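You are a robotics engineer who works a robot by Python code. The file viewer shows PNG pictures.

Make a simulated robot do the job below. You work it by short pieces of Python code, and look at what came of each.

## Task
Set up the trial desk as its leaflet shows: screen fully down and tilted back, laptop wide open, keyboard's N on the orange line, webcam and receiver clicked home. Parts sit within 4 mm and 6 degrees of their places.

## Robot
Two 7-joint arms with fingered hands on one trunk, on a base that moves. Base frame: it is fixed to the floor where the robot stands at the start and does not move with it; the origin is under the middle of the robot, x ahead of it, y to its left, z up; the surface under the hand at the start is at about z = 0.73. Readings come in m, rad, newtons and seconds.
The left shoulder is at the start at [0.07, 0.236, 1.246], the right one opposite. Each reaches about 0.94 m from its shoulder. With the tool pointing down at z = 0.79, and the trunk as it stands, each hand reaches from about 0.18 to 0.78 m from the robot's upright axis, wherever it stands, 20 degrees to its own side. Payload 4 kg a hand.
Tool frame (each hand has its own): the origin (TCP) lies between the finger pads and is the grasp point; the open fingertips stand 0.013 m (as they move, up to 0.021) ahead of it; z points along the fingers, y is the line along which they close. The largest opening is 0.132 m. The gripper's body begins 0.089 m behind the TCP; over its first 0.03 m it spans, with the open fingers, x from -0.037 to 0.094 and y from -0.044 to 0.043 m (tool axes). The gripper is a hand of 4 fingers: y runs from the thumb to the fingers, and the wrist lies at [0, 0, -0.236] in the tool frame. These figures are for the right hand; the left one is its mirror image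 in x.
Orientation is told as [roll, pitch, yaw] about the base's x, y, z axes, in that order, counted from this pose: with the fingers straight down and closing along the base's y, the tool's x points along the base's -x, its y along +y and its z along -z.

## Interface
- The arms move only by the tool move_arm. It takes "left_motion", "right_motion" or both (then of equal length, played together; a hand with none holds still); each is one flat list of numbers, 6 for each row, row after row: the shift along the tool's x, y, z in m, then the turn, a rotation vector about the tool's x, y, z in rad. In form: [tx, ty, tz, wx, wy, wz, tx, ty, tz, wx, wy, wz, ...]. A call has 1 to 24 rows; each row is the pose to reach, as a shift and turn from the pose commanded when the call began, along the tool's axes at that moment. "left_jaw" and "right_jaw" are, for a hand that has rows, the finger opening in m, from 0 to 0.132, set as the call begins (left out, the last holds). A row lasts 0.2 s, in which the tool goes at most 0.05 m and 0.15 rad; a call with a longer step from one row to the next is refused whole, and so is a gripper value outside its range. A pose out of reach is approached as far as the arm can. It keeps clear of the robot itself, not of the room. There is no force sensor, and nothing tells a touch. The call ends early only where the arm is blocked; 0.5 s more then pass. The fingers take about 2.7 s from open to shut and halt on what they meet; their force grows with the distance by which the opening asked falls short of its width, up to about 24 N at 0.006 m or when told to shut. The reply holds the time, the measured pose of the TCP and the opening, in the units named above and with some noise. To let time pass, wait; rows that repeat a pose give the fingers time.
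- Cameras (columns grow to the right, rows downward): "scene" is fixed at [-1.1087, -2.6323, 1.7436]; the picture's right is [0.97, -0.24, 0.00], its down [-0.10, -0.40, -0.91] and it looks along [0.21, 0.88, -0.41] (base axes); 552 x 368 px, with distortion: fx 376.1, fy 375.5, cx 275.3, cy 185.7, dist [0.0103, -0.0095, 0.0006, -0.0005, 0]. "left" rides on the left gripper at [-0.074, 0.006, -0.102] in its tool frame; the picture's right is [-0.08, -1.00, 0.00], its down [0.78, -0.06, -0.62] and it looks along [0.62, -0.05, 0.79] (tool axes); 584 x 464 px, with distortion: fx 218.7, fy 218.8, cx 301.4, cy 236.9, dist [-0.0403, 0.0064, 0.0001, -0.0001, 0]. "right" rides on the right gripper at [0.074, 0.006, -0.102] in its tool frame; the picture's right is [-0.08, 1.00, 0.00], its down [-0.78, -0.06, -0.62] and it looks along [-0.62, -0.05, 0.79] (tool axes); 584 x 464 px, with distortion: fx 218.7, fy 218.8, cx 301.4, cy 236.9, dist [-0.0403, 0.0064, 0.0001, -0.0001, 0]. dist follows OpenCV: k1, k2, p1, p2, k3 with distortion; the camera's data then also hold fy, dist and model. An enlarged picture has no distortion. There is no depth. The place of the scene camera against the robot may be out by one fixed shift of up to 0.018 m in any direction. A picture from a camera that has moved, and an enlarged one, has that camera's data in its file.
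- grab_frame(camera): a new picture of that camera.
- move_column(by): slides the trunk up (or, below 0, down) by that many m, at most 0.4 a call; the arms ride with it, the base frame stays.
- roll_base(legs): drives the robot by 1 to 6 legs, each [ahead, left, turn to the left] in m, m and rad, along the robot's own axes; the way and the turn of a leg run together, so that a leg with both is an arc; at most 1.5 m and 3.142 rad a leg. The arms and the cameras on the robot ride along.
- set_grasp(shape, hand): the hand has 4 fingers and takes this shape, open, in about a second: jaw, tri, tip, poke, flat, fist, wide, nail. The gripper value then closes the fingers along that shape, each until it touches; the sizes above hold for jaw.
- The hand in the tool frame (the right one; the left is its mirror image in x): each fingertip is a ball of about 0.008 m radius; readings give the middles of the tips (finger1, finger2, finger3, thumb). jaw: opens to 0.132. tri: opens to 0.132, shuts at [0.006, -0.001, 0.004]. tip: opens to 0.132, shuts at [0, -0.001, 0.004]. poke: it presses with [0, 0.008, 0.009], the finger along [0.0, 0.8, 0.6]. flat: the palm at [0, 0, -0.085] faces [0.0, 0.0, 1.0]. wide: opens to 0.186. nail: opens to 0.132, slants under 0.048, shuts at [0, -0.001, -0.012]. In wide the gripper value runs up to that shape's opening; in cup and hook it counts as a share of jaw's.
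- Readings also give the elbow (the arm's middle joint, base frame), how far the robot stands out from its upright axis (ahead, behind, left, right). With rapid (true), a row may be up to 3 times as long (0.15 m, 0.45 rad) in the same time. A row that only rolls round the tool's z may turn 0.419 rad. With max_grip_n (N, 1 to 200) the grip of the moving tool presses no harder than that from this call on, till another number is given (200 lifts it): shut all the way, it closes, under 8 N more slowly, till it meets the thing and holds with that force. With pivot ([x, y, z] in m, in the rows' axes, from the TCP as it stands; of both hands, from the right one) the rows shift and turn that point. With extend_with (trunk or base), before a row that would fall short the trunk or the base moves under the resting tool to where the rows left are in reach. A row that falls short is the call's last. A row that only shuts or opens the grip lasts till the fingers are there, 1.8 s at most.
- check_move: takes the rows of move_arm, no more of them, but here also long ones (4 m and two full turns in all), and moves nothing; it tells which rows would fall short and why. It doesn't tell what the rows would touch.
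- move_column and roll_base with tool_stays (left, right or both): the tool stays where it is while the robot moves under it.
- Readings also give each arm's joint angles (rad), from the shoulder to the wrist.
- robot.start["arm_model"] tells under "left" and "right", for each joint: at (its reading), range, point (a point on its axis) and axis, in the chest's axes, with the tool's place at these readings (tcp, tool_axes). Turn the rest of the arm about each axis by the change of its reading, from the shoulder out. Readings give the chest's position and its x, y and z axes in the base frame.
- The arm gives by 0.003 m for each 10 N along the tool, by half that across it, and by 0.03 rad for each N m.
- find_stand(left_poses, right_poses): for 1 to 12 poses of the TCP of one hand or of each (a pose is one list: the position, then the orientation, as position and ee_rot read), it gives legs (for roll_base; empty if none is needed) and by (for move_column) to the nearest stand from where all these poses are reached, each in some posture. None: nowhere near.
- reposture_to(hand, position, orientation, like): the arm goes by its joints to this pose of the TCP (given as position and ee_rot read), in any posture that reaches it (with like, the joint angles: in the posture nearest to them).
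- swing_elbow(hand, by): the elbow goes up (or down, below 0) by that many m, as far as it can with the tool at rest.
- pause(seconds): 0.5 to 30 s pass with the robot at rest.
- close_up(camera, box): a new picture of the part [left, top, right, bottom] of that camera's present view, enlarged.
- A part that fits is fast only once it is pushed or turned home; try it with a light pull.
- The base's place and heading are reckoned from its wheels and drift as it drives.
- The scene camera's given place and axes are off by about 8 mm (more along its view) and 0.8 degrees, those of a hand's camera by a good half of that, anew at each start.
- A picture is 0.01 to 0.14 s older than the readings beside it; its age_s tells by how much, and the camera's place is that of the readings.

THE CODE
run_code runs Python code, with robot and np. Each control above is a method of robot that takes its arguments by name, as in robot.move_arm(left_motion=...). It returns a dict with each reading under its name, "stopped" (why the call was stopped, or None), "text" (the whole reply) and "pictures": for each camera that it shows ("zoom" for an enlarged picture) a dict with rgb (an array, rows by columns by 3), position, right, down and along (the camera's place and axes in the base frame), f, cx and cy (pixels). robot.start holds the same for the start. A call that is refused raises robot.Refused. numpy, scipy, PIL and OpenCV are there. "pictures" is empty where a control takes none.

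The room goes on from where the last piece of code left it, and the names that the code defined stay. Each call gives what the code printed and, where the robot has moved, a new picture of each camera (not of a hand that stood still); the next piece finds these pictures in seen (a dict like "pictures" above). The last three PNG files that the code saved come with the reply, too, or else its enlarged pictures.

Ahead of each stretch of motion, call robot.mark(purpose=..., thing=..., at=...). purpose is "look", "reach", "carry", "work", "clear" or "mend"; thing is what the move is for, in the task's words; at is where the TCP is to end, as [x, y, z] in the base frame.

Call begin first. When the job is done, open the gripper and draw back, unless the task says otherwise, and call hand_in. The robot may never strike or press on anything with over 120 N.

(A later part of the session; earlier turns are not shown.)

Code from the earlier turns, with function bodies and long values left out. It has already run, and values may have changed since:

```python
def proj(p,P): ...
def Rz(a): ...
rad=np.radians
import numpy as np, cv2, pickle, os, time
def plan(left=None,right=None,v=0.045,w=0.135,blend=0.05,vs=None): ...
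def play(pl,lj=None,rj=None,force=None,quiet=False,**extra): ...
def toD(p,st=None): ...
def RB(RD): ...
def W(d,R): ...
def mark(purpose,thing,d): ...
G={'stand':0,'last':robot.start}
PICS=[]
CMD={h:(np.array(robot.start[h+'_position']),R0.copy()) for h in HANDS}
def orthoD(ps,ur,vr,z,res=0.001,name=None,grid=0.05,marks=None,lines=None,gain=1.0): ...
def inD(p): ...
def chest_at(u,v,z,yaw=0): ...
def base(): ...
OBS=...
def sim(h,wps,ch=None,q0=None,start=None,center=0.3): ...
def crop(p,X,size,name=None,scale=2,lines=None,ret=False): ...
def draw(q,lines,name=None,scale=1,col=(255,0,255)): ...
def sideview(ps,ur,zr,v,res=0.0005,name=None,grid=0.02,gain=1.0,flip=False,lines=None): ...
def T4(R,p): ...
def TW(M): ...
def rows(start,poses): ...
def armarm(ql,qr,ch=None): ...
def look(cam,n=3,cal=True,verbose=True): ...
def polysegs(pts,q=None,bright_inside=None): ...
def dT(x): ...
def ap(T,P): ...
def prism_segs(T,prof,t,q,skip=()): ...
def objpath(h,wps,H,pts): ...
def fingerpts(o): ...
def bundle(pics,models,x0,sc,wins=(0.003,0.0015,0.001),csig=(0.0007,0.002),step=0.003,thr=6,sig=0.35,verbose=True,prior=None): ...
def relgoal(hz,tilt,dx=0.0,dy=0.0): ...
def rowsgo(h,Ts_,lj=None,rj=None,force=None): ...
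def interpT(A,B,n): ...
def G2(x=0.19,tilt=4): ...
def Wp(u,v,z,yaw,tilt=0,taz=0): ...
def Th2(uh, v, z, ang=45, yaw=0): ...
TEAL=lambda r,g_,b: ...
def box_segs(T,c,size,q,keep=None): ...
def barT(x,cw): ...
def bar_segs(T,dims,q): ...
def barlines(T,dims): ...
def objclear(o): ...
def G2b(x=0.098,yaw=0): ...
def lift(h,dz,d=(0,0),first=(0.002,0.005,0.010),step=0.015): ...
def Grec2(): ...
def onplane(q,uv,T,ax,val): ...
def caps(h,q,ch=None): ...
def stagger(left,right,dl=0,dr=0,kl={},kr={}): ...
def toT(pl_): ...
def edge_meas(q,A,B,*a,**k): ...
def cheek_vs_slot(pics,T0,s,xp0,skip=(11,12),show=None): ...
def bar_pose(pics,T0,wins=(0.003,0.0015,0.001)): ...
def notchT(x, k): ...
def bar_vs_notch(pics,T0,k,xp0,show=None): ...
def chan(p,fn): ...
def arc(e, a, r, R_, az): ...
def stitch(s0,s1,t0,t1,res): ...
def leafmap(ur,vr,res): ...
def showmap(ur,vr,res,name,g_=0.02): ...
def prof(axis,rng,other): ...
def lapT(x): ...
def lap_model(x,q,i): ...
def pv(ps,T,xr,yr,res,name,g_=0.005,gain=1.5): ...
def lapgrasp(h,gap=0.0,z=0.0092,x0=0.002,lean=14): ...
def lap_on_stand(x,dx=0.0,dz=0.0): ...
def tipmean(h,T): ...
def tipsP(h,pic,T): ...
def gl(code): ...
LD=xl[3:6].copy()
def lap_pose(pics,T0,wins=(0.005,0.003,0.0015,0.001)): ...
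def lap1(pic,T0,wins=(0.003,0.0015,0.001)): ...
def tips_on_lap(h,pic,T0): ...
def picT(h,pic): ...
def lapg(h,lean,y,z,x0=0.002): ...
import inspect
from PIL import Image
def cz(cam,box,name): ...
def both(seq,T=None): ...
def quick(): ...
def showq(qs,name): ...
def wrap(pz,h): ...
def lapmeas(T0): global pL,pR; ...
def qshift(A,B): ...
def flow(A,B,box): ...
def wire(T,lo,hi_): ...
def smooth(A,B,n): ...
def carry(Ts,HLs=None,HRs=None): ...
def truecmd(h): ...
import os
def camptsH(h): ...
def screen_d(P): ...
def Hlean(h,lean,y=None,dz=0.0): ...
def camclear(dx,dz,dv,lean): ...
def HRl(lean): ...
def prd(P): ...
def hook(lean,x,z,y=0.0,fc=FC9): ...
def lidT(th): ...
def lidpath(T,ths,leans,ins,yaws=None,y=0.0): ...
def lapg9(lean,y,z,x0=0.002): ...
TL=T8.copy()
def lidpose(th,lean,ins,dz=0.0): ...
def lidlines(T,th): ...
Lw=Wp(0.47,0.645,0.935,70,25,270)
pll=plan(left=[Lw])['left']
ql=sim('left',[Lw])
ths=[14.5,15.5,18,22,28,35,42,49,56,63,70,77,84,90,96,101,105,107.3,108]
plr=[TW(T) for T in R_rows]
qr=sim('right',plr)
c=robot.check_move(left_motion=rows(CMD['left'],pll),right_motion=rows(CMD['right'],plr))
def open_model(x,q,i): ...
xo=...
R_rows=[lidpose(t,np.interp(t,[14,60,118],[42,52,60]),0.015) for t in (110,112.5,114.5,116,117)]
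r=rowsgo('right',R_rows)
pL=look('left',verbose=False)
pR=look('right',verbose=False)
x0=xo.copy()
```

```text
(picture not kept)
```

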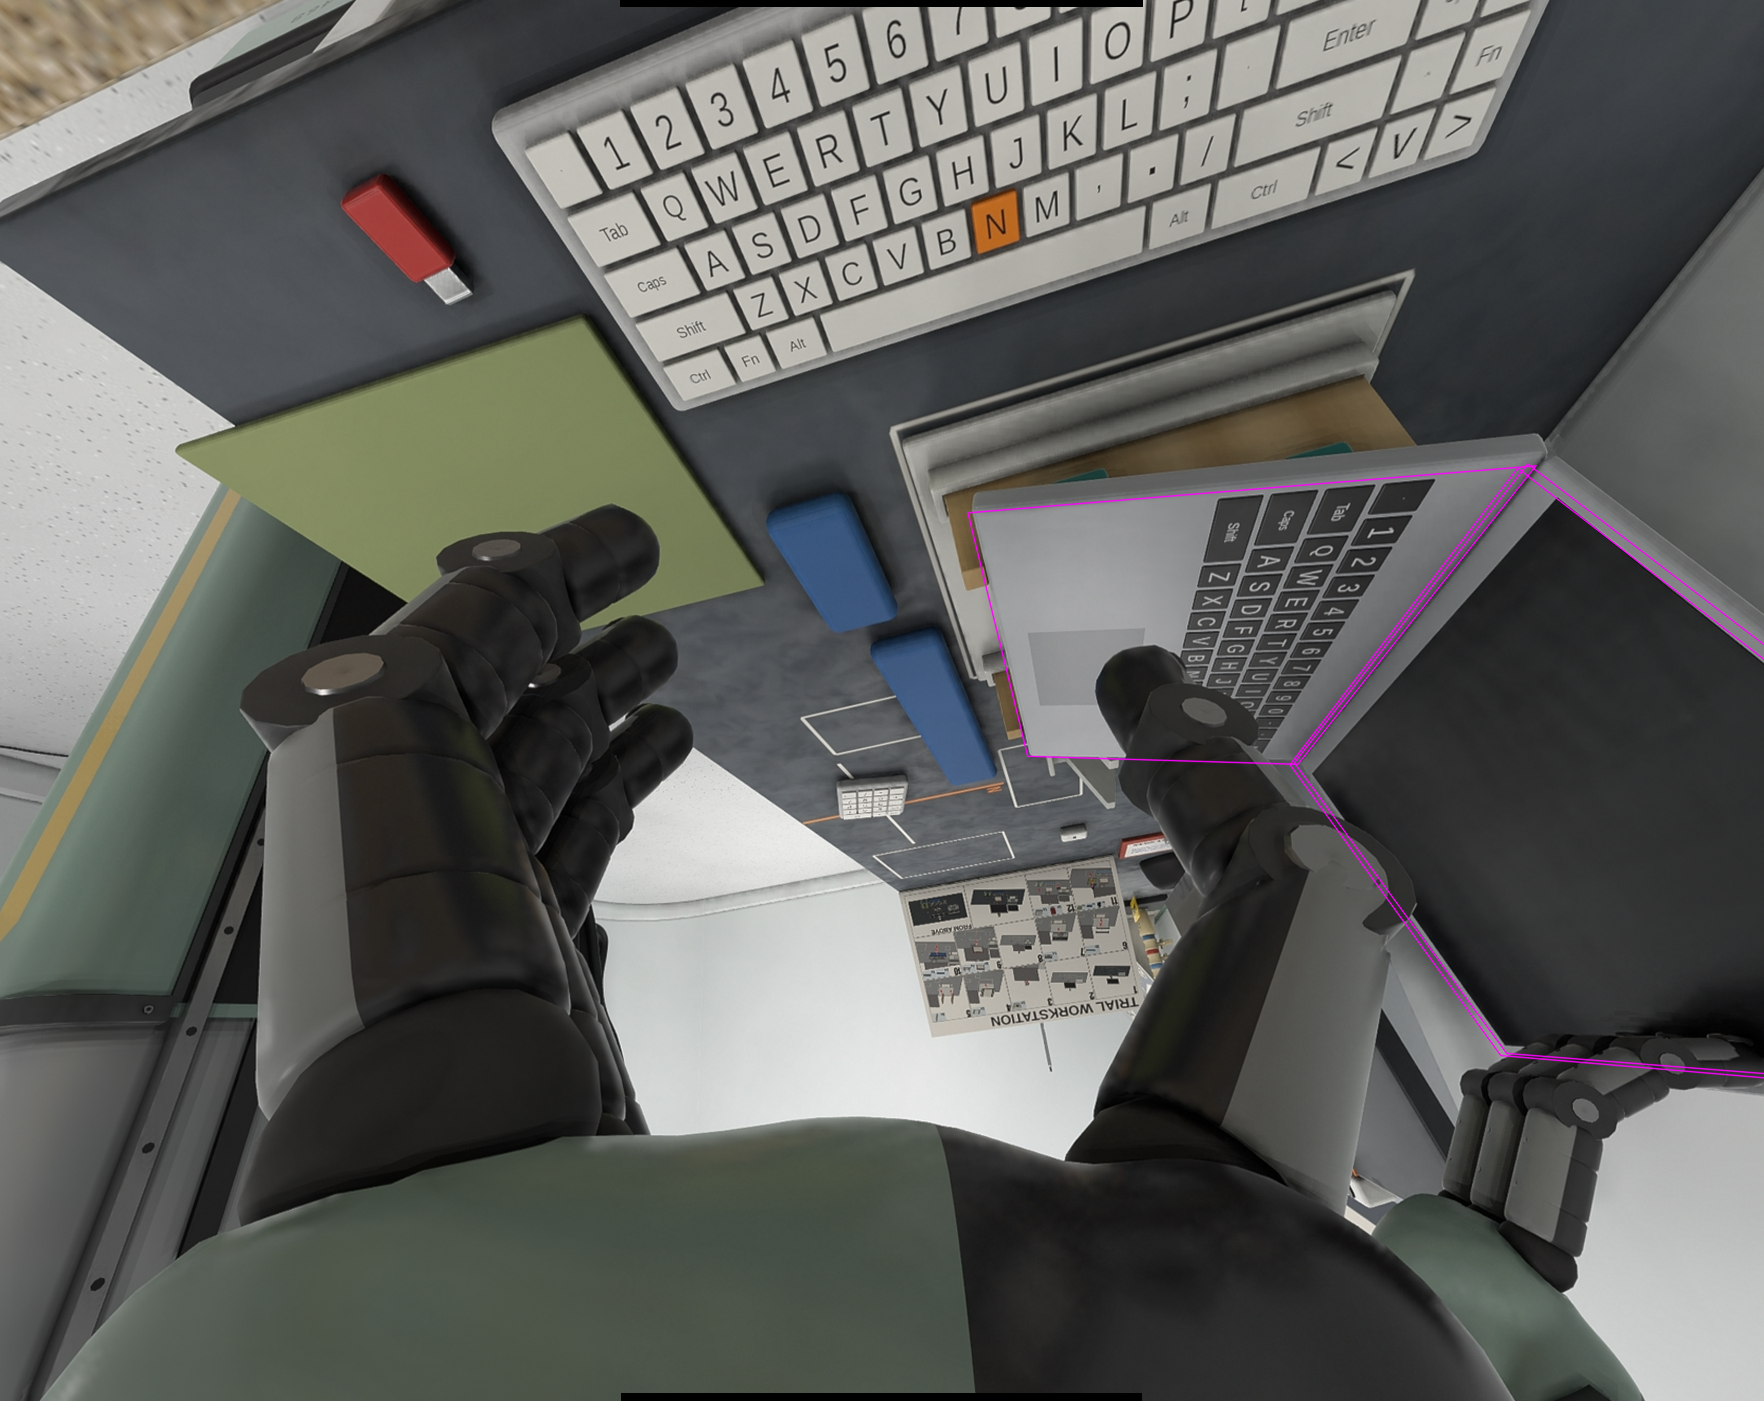

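```python
pLa=PICS[-4]; print(pLa['cam'],pLa['id'])
R_rows=[lidpose(t,59,0.015) for t in (116.3,115.5,114.6,113.5,111,106)]
mark('clear','laptop lid',R_rows[-1][:3,3])
r=rowsgo('right',R_rows); pL=look('left',verbose=False); pR=look('right',verbose=False)
A=np.asarray(pLa['rgb'])[380:820,860:1600].astype(np.uint8); B=np.asarray(pL['rgb'])[380:820,860:1600].astype(np.uint8)
D_=np.clip(np.abs(A.astype(int)-B.astype(int)*A.mean()/B.mean())*4,0,255).astype(np.uint8)
Image.fromarray(np.vstack([A,B,D_])).resize((1110,1980),Image.BICUBIC).save('a.png')
x0=xo.copy(); x0[6]=115
xo3,_=bundle([pL,pR],[(open_model,None)],x0,[0.001]*3+[0.005]*3+[1,0.001,0.001,0.001],wins=(0.004,0.002,0.001),prior=lambda x:np.r_[x[:3]/0.005,x[3:6]/0.03,(x[7:]-xo[7:])/0.0002])
```

```text
left 150
right t=439.6 desk=[0.6852 0.4193 1.0949] err_mm=[-0.5 -0.4  0.7] err_mrad=[-2. -0.  3.] grip=0.0901 j=[ 1.35  0.27 -2.06  1.73  0.61 -1.42 -1.72] elbow=[0.42 0.09 1.3 ]
 x [0.00221, 0.00452, 0.0024, -0.00034, 0.00704, -0.00061, 115.38002, 0.0079, 0.01012, 0.00032]
 sd [0.00066, 0.00061, 0.00061, 0.0016, 0.00229, 0.00154, 0.15562, 0.00014, 0.00017, 0.00013]
 cams [[1.0, 0.4, -0.1, 0.3, 3.8, 2.3], [-1.0, -0.5, 0.1, -0.5, -2.7, 1.3]] n 500 med 0.12
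at 440 s; pictures: scene, right, z.png, a.png
```

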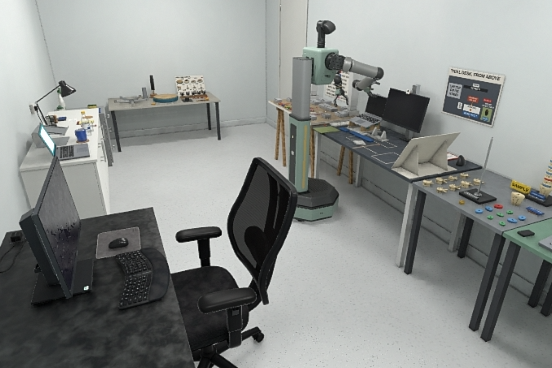

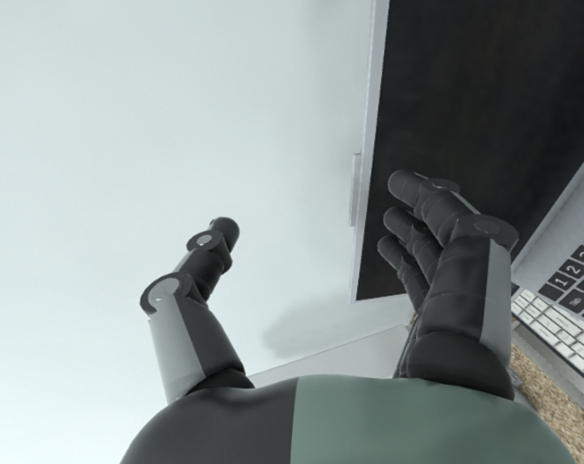

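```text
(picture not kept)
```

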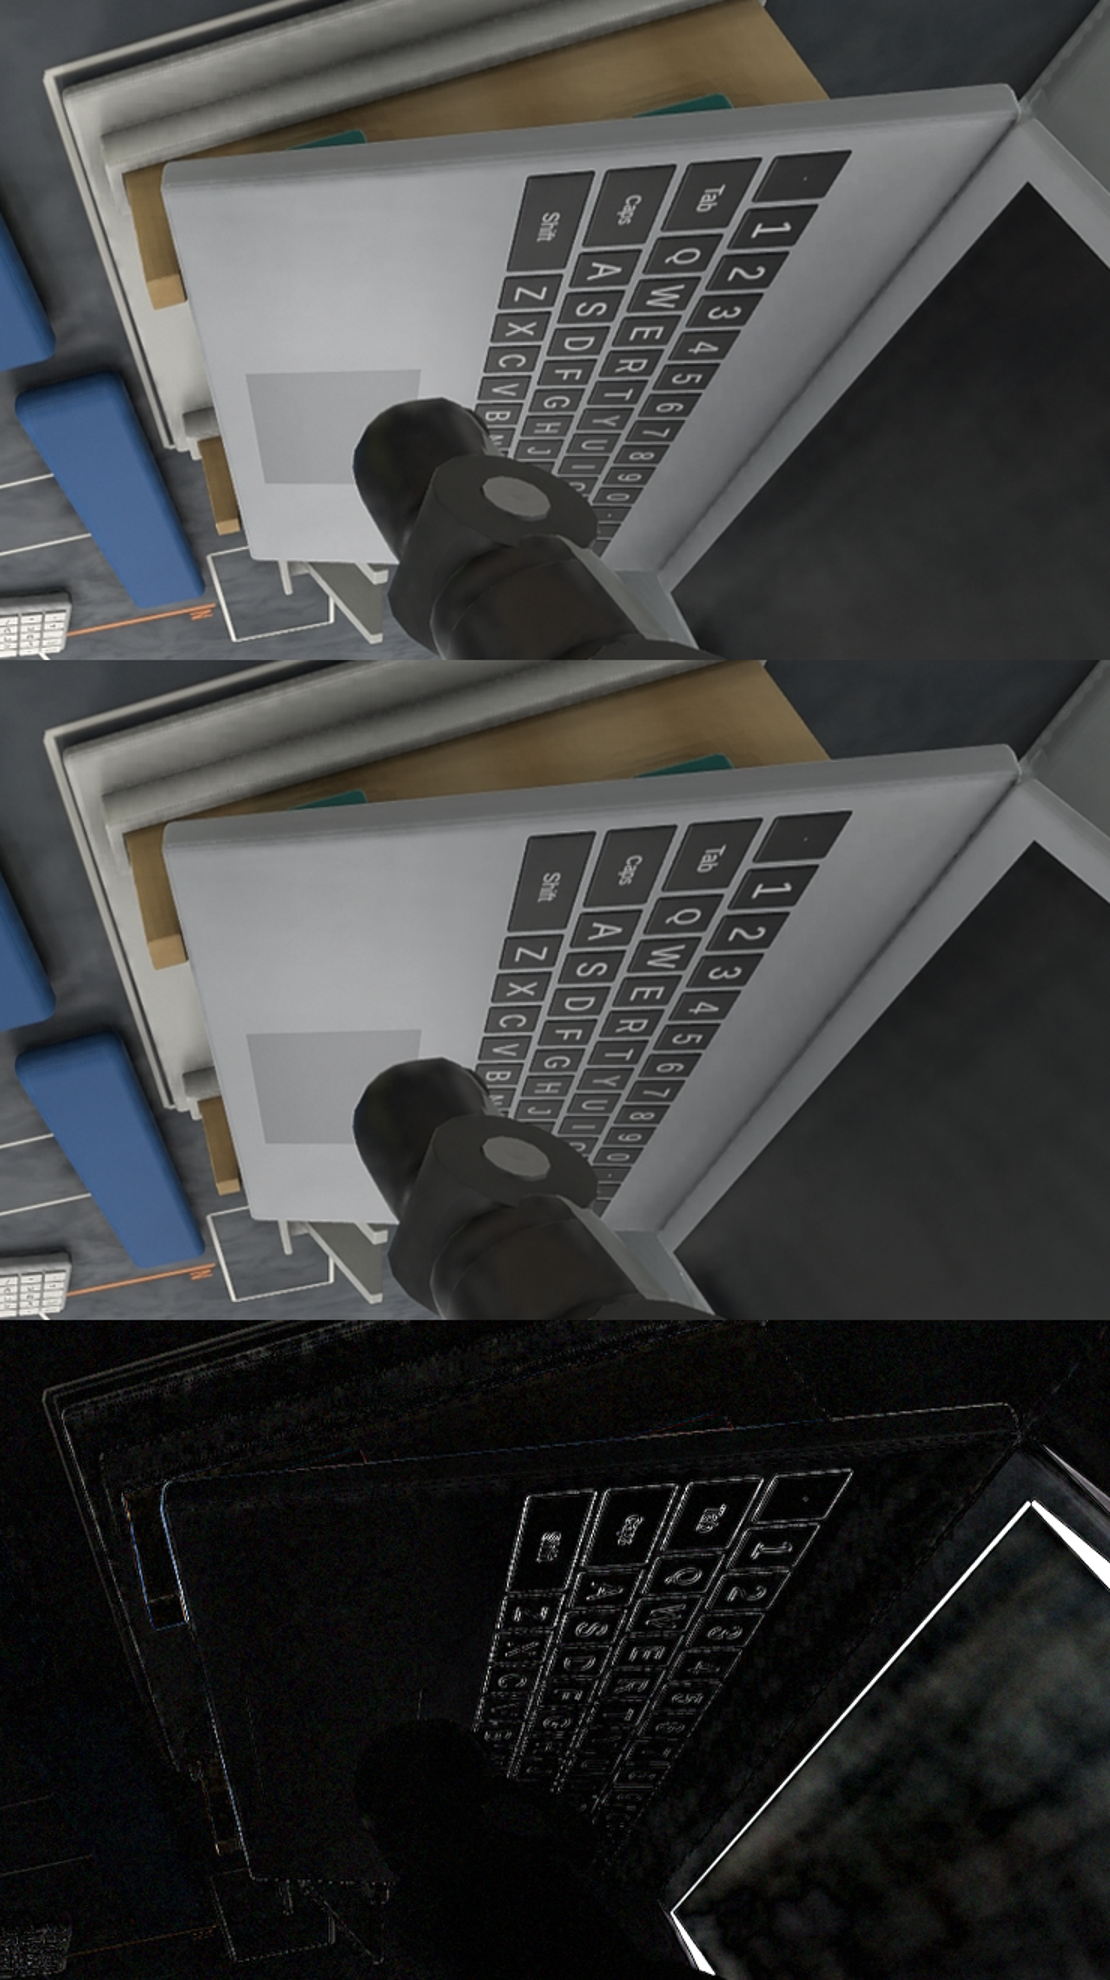

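```python
def bestpics(X,n=6,after=0):
    out=[]
    for p in PICS[after:]:
        if p.get('cam') not in ('left','right'): continue
        q=inD(p); d=np.array(X)-q['position']; z=d@q['along']
        if z<0.03: continue
        uv=proj(q,np.array(X,float)); H_,W_=np.asarray(p['rgb']).shape[:2]
        if 40<uv[0]<W_-40 and 40<uv[1]<H_*0.62: out.append((round(float(np.linalg.norm(d)),3),p['id'],p['cam'],np.round(uv).astype(int).tolist()))
    return sorted(out)[:n]
print(bestpics((0.72,-0.44,0.74),14))
print(bestpics((0.557,0.16,0.76),8,100))
ims=[crop(PICS[i[1]],(0.72,-0.46,0.74),0.36,None,600)['rgb'] for i in bestpics((0.72,-0.44,0.74),6)]
ims=[cv2.resize(np.asarray(i).astype(np.uint8),(600,600)) for i in ims]
Image.fromarray(np.vstack([np.hstack(ims[:3]),np.hstack(ims[3:6])])).save('a.png')
```

```text
[(0.241, 85, 'right', [635, 810]), (0.266, 29, 'right', [466, 776]), (0.307, 31, 'right', [557, 822]), (0.544, 6, 'right', [564, 56]), (0.552, 108, 'right', [973, 785]), (0.633, 3, 'right', [1085, 847]), (0.656, 0, 'right', [1011, 858]), (0.657, 5, 'left', [1389, 737]), (0.659, 26, 'right', [477, 354]), (0.679, 27, 'right', [857, 673]), (0.7, 23, 'right', [1597, 239]), (0.702, 25, 'right', [1601, 237]), (0.703, 24, 'right', [1599, 236]), (0.71, 22, 'right', [1590, 235])]
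[(0.247, 145, 'right', [1571, 788]), (0.254, 143, 'right', [1612, 765]), (0.461, 105, 'left', [1176, 172]), (0.461, 106, 'left', [1176, 174]), (0.461, 107, 'left', [1176, 173]), (0.461, 109, 'left', [1177, 172]), (0.491, 142, 'left', [1212, 501]), (0.491, 146, 'left', [1198, 493])]
at 440 s; pictures: a.png
```

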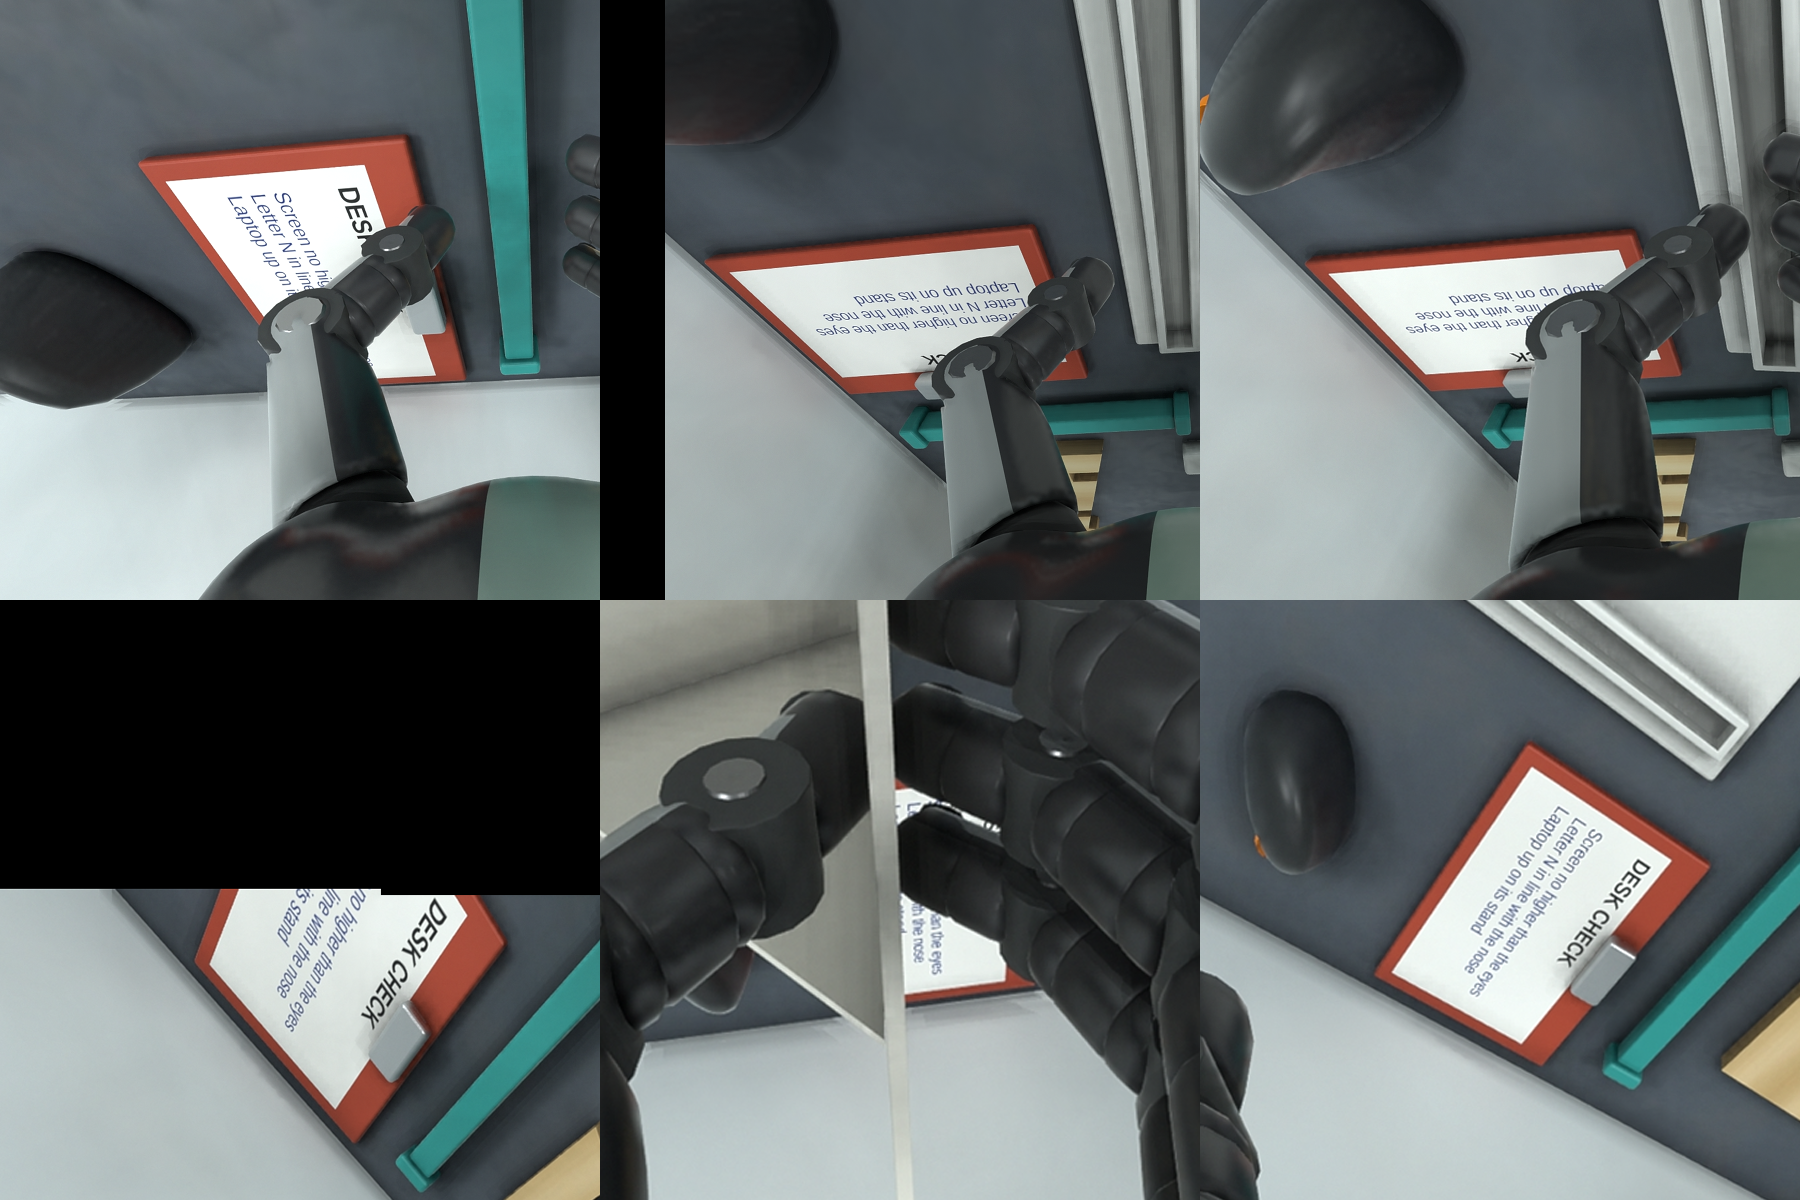

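```python
orthoD([PICS[6]],(0.60,0.84),(-0.56,-0.33),0.738,0.0004,'a.png',0.02,gain=1.3)
orthoD([PICS[3]],(0.60,0.84),(-0.66,-0.33),0.738,0.0004,'b.png',0.02,gain=1.3)
orthoD([PICS[85]],(0.60,0.84),(-0.56,-0.33),0.738,0.0004,'c.png',0.02,gain=1.3)
Image.fromarray(np.hstack([np.array(Image.open(n))[:600] for n in ('a.png','b.png','c.png')])).save('a.png'); os.remove('b.png'); os.remove('c.png')
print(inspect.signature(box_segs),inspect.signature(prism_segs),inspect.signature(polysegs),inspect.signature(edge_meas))
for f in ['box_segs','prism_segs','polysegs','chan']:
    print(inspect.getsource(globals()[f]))
```

```text
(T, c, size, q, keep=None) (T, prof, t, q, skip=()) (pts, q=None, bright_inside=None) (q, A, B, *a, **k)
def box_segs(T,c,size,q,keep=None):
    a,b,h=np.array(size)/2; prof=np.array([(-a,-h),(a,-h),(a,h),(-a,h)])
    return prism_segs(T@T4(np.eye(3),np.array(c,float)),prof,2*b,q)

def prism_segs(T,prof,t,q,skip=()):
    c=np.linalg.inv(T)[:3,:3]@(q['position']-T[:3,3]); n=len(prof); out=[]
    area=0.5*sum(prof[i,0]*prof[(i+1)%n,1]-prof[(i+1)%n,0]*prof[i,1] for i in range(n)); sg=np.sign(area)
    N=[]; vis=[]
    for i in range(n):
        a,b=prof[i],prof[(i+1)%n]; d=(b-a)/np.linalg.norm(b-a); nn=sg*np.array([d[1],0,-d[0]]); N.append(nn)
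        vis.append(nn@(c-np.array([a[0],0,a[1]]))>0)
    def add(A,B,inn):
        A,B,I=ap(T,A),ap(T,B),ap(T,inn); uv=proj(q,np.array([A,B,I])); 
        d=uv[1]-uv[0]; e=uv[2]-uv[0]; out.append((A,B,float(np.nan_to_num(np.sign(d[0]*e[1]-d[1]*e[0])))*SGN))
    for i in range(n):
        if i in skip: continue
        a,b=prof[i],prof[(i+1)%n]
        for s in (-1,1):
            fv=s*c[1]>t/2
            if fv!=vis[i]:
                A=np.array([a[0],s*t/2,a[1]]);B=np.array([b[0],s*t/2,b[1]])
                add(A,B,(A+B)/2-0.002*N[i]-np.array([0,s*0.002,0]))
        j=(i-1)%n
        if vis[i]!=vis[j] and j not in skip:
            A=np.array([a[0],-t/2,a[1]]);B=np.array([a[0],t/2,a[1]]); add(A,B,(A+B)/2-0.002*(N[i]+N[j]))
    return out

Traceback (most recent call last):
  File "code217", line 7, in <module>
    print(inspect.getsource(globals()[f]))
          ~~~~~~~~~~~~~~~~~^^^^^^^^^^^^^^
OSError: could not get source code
at 440 s; pictures: a.png
```

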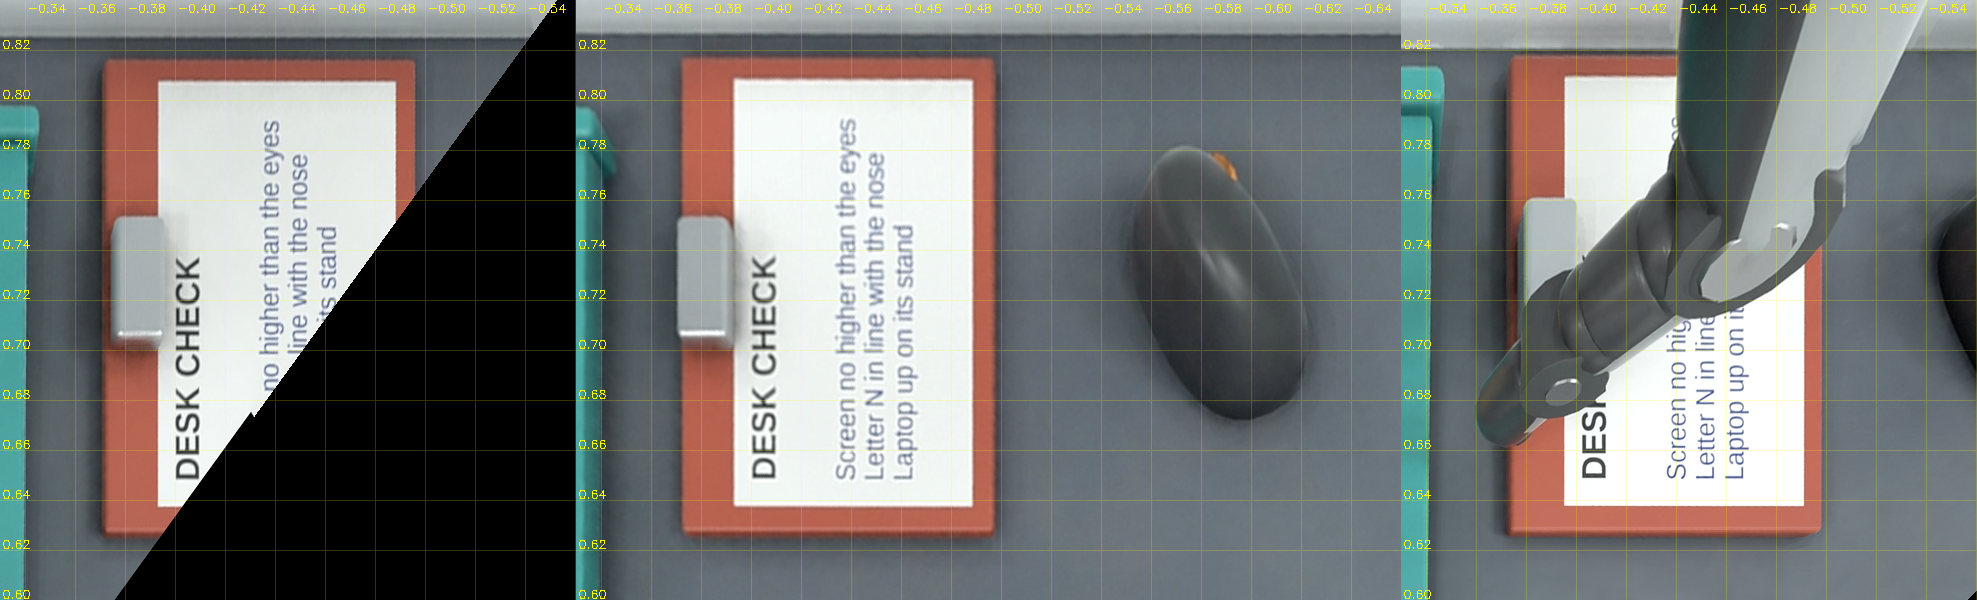

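```python
def boardT(x): return T4(Rz(rad(90)+x[2]),np.array([x[0],x[1],0.7305]))   # x: toward the clip, y: left, z: text side
def paper(T,z,q):
    P=np.array([(-0.0535,-0.085,z),(0.0415,-0.085,z),(0.0415,0.085,z),(-0.0535,0.085,z),(-0.0535,-0.085,z)])
    return polysegs(ap(T,P),q,True)
def bm1(x,q,i):
    z=x[3]; P=np.array([(x[4],-x[6],z),(x[5],-x[6],z),(x[5],x[6],z),(x[4],x[6],z),(x[4],-x[6],z)]); return polysegs(ap(boardT(x),P),q,True)
def bm2(x,q,i): return box_segs(boardT(x),(0,0,x[3]/2),(x[7],x[8],x[3]),q)
REDC=lambda r,g,b: 2.0*(r-g)
ps=[PICS[i] for i in (3,6,29,31,85)]
xb,_=bundle(ps,[(bm1,None),(bm2,REDC)],[0.722,-0.4345,0,0.007,-0.0535,0.0415,0.085,0.125,0.19],[0.001,0.001,0.005]+[0.001]*6,wins=(0.003,0.002,0.001))
def clipl(T,c,s): return wire(T,np.array(c)-np.array(s)/2,np.array(c)+np.array(s)/2)
ims=[]
for p in ps[:3]+ps[4:]:
    crop(p,(0.722,-0.385,0.745),0.11,'t.png',480,lines=clipl(boardT(xb),(0.0515,0,xb[3]+0.007),(0.02,0.05,0.014))+clipl(boardT(xb),(0,0,xb[3]/2),(xb[7],xb[8],xb[3]))); ims.append(cv2.resize(np.array(Image.open('t.png')),(480,480)))
os.remove('t.png'); Image.fromarray(np.hstack(ims)).save('a.png')
print(bestpics((0.557,0.16,0.76),14,0))
```

```text
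x [0.72268, -0.43527, -0.00025, 0.00823, -0.05392, 0.04126, 0.08513, 0.125, 0.19]
 sd [0.00059, 0.05773, 0.00104, 0.00064, 0.05773, 0.05773, 0.00017, 0.1, 0.1]
 cams [[0.4, -0.1, -0.2, -0.9, 0.0, -0.1], [-0.1, -0.2, 0.3, -1.6, -0.6, -0.2], [0.0, -0.8, 0.5, 0.1, -1.8, -0.7], [-0.5, 0.7, -0.3, -0.7, 1.1, 0.1], [0.2, 0.5, -0.3, 0.2, 0.5, 0.8]] n 588 med 0.05
[(0.179, 76, 'right', [841, 340]), (0.179, 78, 'right', [842, 342]), (0.179, 80, 'right', [842, 341]), (0.179, 82, 'right', [842, 342]), (0.179, 84, 'right', [842, 342]), (0.204, 35, 'right', [118, 590]), (0.234, 75, 'left', [45, 60]), (0.241, 96, 'right', [827, 205]), (0.243, 86, 'right', [853, 234]), (0.247, 145, 'right', [1571, 788]), (0.254, 143, 'right', [1612, 765]), (0.261, 9, 'left', [597, 853]), (0.274, 71, 'right', [101, 844]), (0.29, 39, 'right', [441, 529])]
at 440 s; pictures: a.png
```

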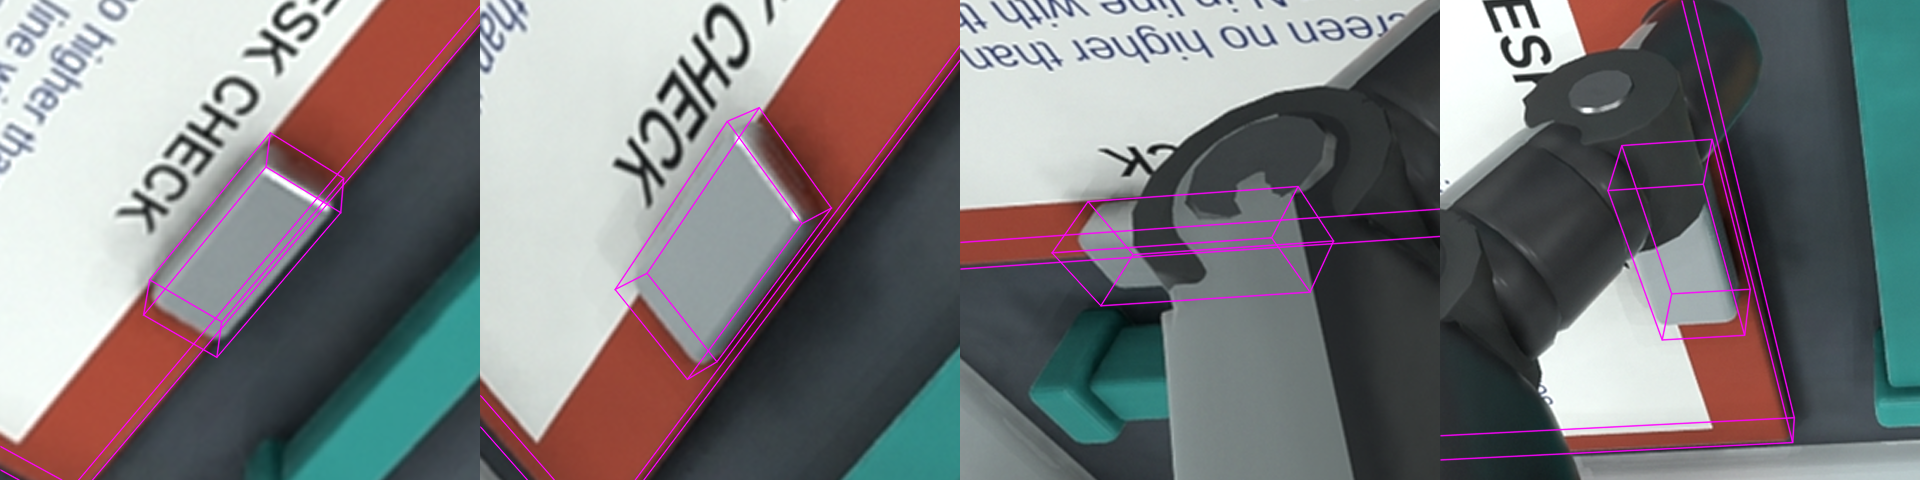

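```python
print([(p['id'],p['cam']) for p in PICS[128:]])
ids=[76,96,86,133,135,145]
ims=[cv2.resize(np.asarray(crop(PICS[i],(0.557,0.16,0.755),0.27,None,600)['rgb']).astype(np.uint8),(600,600)) for i in ids]
Image.fromarray(np.vstack([np.hstack(ims[:3]),np.hstack(ims[3:6])])).save('a.png')
```

```text
[(128, 'right'), (129, 'left'), (130, 'left'), (131, 'right'), (132, 'left'), (133, 'right'), (134, 'left'), (135, 'right'), (136, 'left'), (137, 'right'), (138, 'left'), (139, 'right'), (140, 'left'), (141, 'right'), (142, 'left'), (143, 'right'), (144, 'left'), (145, 'right'), (146, 'left'), (147, 'right'), (148, 'left'), (149, 'right'), (150, 'left'), (151, 'right'), (152, 'left'), (153, 'right'), (154, 'left'), (155, 'right')]
at 440 s; pictures: a.png
```

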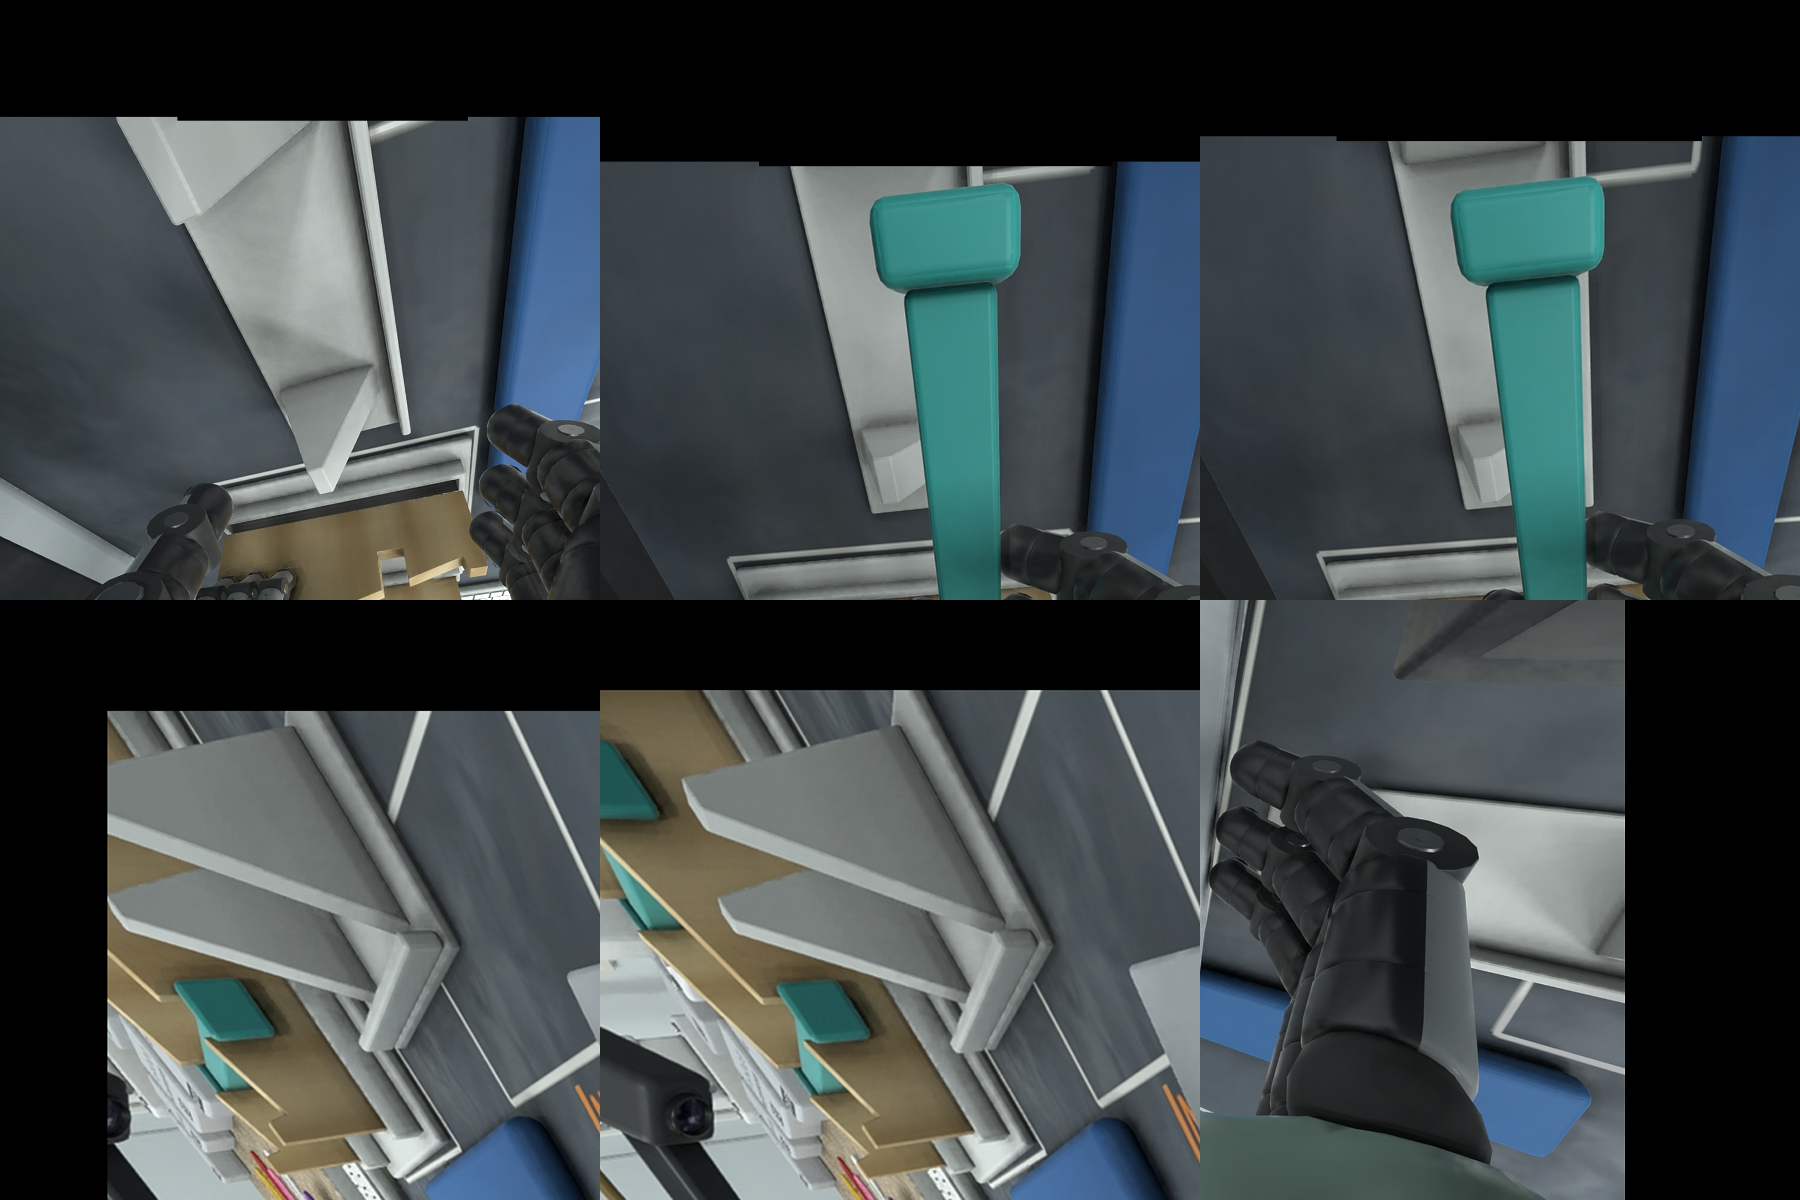

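```python
sideview([PICS[135]],(0.50,0.62),(0.722,0.82),0.089,0.0002,'a.png',0.01,gain=1.2)
sideview([PICS[135]],(0.50,0.62),(0.722,0.82),0.060,0.0002,'b.png',0.01,gain=1.2)
sideview([PICS[76]],(0.50,0.62),(0.722,0.82),0.209,0.0002,'c.png',0.01,gain=1.2)
Image.fromarray(np.hstack([np.array(Image.open(n)) for n in ('a.png','b.png','c.png')])).save('a.png'); os.remove('c.png')
orthoD([PICS[76],PICS[143],PICS[135]],(0.50,0.62),(0.04,0.28),0.7365,0.0002,'b.png',0.01,gain=1.2)
```

```text
at 440 s; pictures: a.png, b.png
```

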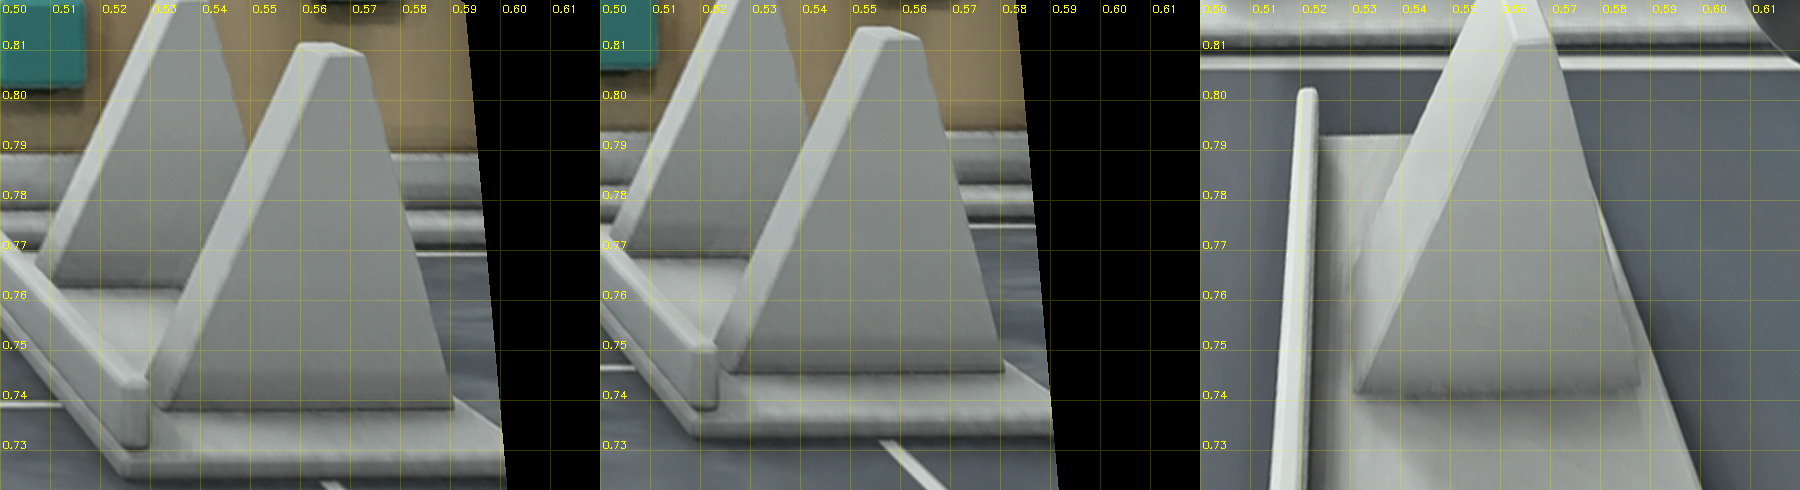

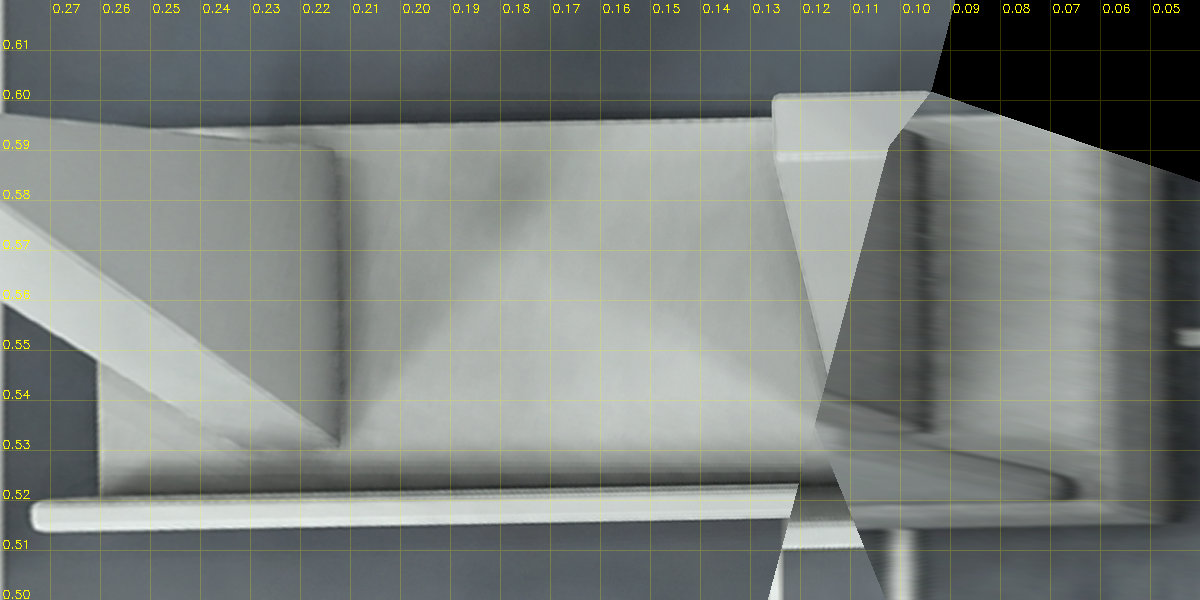

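```python
a,b,h=LD
OBS['laptop']=np.r_[ap(TL,np.array([(x,y,z) for x in np.linspace(-0.096,a,21) for y in np.linspace(-b,b,29) for z in (0,0.013)])),ap(TL@lidT(115),np.array([(x,y,0.017) for x in np.linspace(-0.104,a,21) for y in np.linspace(-b,b,29)]))]
print(base(),G['last']['chest position'])
wr=[Wp(0.60,0.38,1.10,80,60,0),Wp(0.53,0.20,1.04,35,25,0),Wp(0.555,0.101,1.0,1,0,0)]
wl=[Wp(0.33,0.62,0.96,130,8,270),Wp(0.285,0.59,0.97,180,0,0)]
qr=sim('right',wr); ql=sim('left',wl); print(armarm(ql,qr))
P=objpath('right',wr,np.eye(4),np.r_[fingerpts(0.09),camptsH('right')]); print(objclear(P))
bx,by=base()[0]
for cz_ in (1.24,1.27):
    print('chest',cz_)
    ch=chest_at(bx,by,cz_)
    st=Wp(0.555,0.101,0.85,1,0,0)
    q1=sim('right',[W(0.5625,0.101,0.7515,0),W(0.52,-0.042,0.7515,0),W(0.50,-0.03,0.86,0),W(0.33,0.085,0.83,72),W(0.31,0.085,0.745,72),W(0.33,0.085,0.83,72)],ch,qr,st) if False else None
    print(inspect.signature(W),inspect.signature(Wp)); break
```

```text
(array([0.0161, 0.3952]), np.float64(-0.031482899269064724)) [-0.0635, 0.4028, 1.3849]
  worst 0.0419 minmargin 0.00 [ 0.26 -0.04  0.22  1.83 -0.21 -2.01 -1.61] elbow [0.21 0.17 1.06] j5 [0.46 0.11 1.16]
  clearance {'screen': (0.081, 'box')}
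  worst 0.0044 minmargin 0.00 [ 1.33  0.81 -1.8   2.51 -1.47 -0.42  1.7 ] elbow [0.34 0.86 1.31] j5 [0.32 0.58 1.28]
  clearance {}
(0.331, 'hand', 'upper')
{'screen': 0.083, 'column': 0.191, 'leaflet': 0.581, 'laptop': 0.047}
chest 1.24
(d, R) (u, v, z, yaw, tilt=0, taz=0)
at 440 s; pictures: none, as the robot has not moved
```

```python
wr=[Wp(0.585,0.38,1.07,82,60,0),Wp(0.50,0.22,0.95,45,28,0),Wp(0.545,0.101,0.865,1,4,0)]
wl=[Wp(0.36,0.62,0.88,125,8,270),Wp(0.29,0.60,0.82,180,0,0)]
qr=sim('right',wr); ql=sim('left',wl); print(armarm(ql,qr))
P=objpath('right',wr,np.eye(4),np.r_[fingerpts(0.09),camptsH('right')]); print(objclear(P))
print('holder'); q1=sim('right',[Wp(0.5625,0.101,0.7515,0),Wp(0.52,-0.042,0.7515,0),Wp(0.50,-0.035,0.86,0)],None,qr,wr[-1])
for y in (-18,72,162):
    print('numpad',y); q2=sim('right',[Wp(0.33,0.085,0.83,y),Wp(0.31,0.085,0.745,y),Wp(0.33,0.085,0.83,y)],None,q1,Wp(0.50,-0.035,0.86,0))
print('pad'); q3=sim('left',[Wp(0.275,0.595,0.743,180),Wp(0.275,0.33,0.743,180)],None,ql,wl[-1])
orthoD([PICS[138],PICS[136],PICS[134]],(0.22,0.40),(0.0,0.17),0.75,0.0003,'a.png',0.02,gain=1.2)
print(bestpics((0.31,0.085,0.75),8,100))
```

```text
worst 0.0000 minmargin 0.27 [ 0.16  0.01  0.15  1.64 -0.03 -1.74 -1.71] elbow [0.18 0.15 1.05] j5 [0.45 0.11 1.08]
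  clearance {'screen': (0.064, 'box')}
  worst 0.0000 minmargin 0.30 [ 0.84  0.87 -1.7   2.11 -1.16 -0.74  1.12] elbow [0.27 0.88 1.22] j5 [0.34 0.62 1.11]
  clearance {}
(0.361, 'hand', 'upper')
{'screen': 0.076, 'column': 0.202, 'leaflet': 0.526, 'laptop': 0.046}
holder
  worst 0.0000 minmargin 0.20 [ 0.26  0.01  0.67  1.54 -0.69 -1.81 -1.55] elbow [0.2  0.14 1.06] j5 [ 0.42 -0.04  1.08]
  clearance {'screen': (0.021, 'box'), 'desk': (0.102, 'hand')}
numpad -18
  worst 0.0000 minmargin 0.19 [-0.39 -0.07  0.22  2.09  0.16 -1.7  -1.64] elbow [-0.02  0.18  1.05] j5 [0.26 0.11 1.06]
  clearance {'screen': (0.1, 'box'), 'desk': (0.096, 'cam')}
numpad 72
  worst 0.0000 minmargin 0.06 [-0.21 -0.35  0.66  2.06 -0.88 -1.74 -2.68] elbow [0.04 0.26 1.05] j5 [0.25 0.07 1.05]
  clearance {'screen': (0.1, 'box'), 'desk': (0.096, 'cam')}
numpad 162
  worst 0.0514 minmargin 0.00 [ 0.75  1.16 -1.49  2.05 -1.06 -0.57 -2.11] elbow [ 0.21 -0.14  1.26] j5 [0.36 0.05 1.13]
  clearance {'screen': (0.1, 'box'), 'desk': (0.096, 'cam')}
pad
  worst 0.0000 minmargin 0.21 [ 0.67  0.04 -1.66  1.43 -1.26 -0.87  1.29] elbow [0.3  0.62 1.11] j5 [0.33 0.35 1.03]
  clearance {'desk': (0.094, 'cam')}
[(0.305, 111, 'left', [328, 752]), (0.467, 120, 'right', [108, 800]), (0.47, 116, 'right', [120, 796]), (0.471, 118, 'right', [182, 763]), (0.471, 122, 'right', [118, 792]), (0.473, 124, 'right', [136, 780]), (0.473, 126, 'right', [140, 779]), (0.476, 109, 'left', [762, 370])]
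at 440 s; pictures: a.png
```

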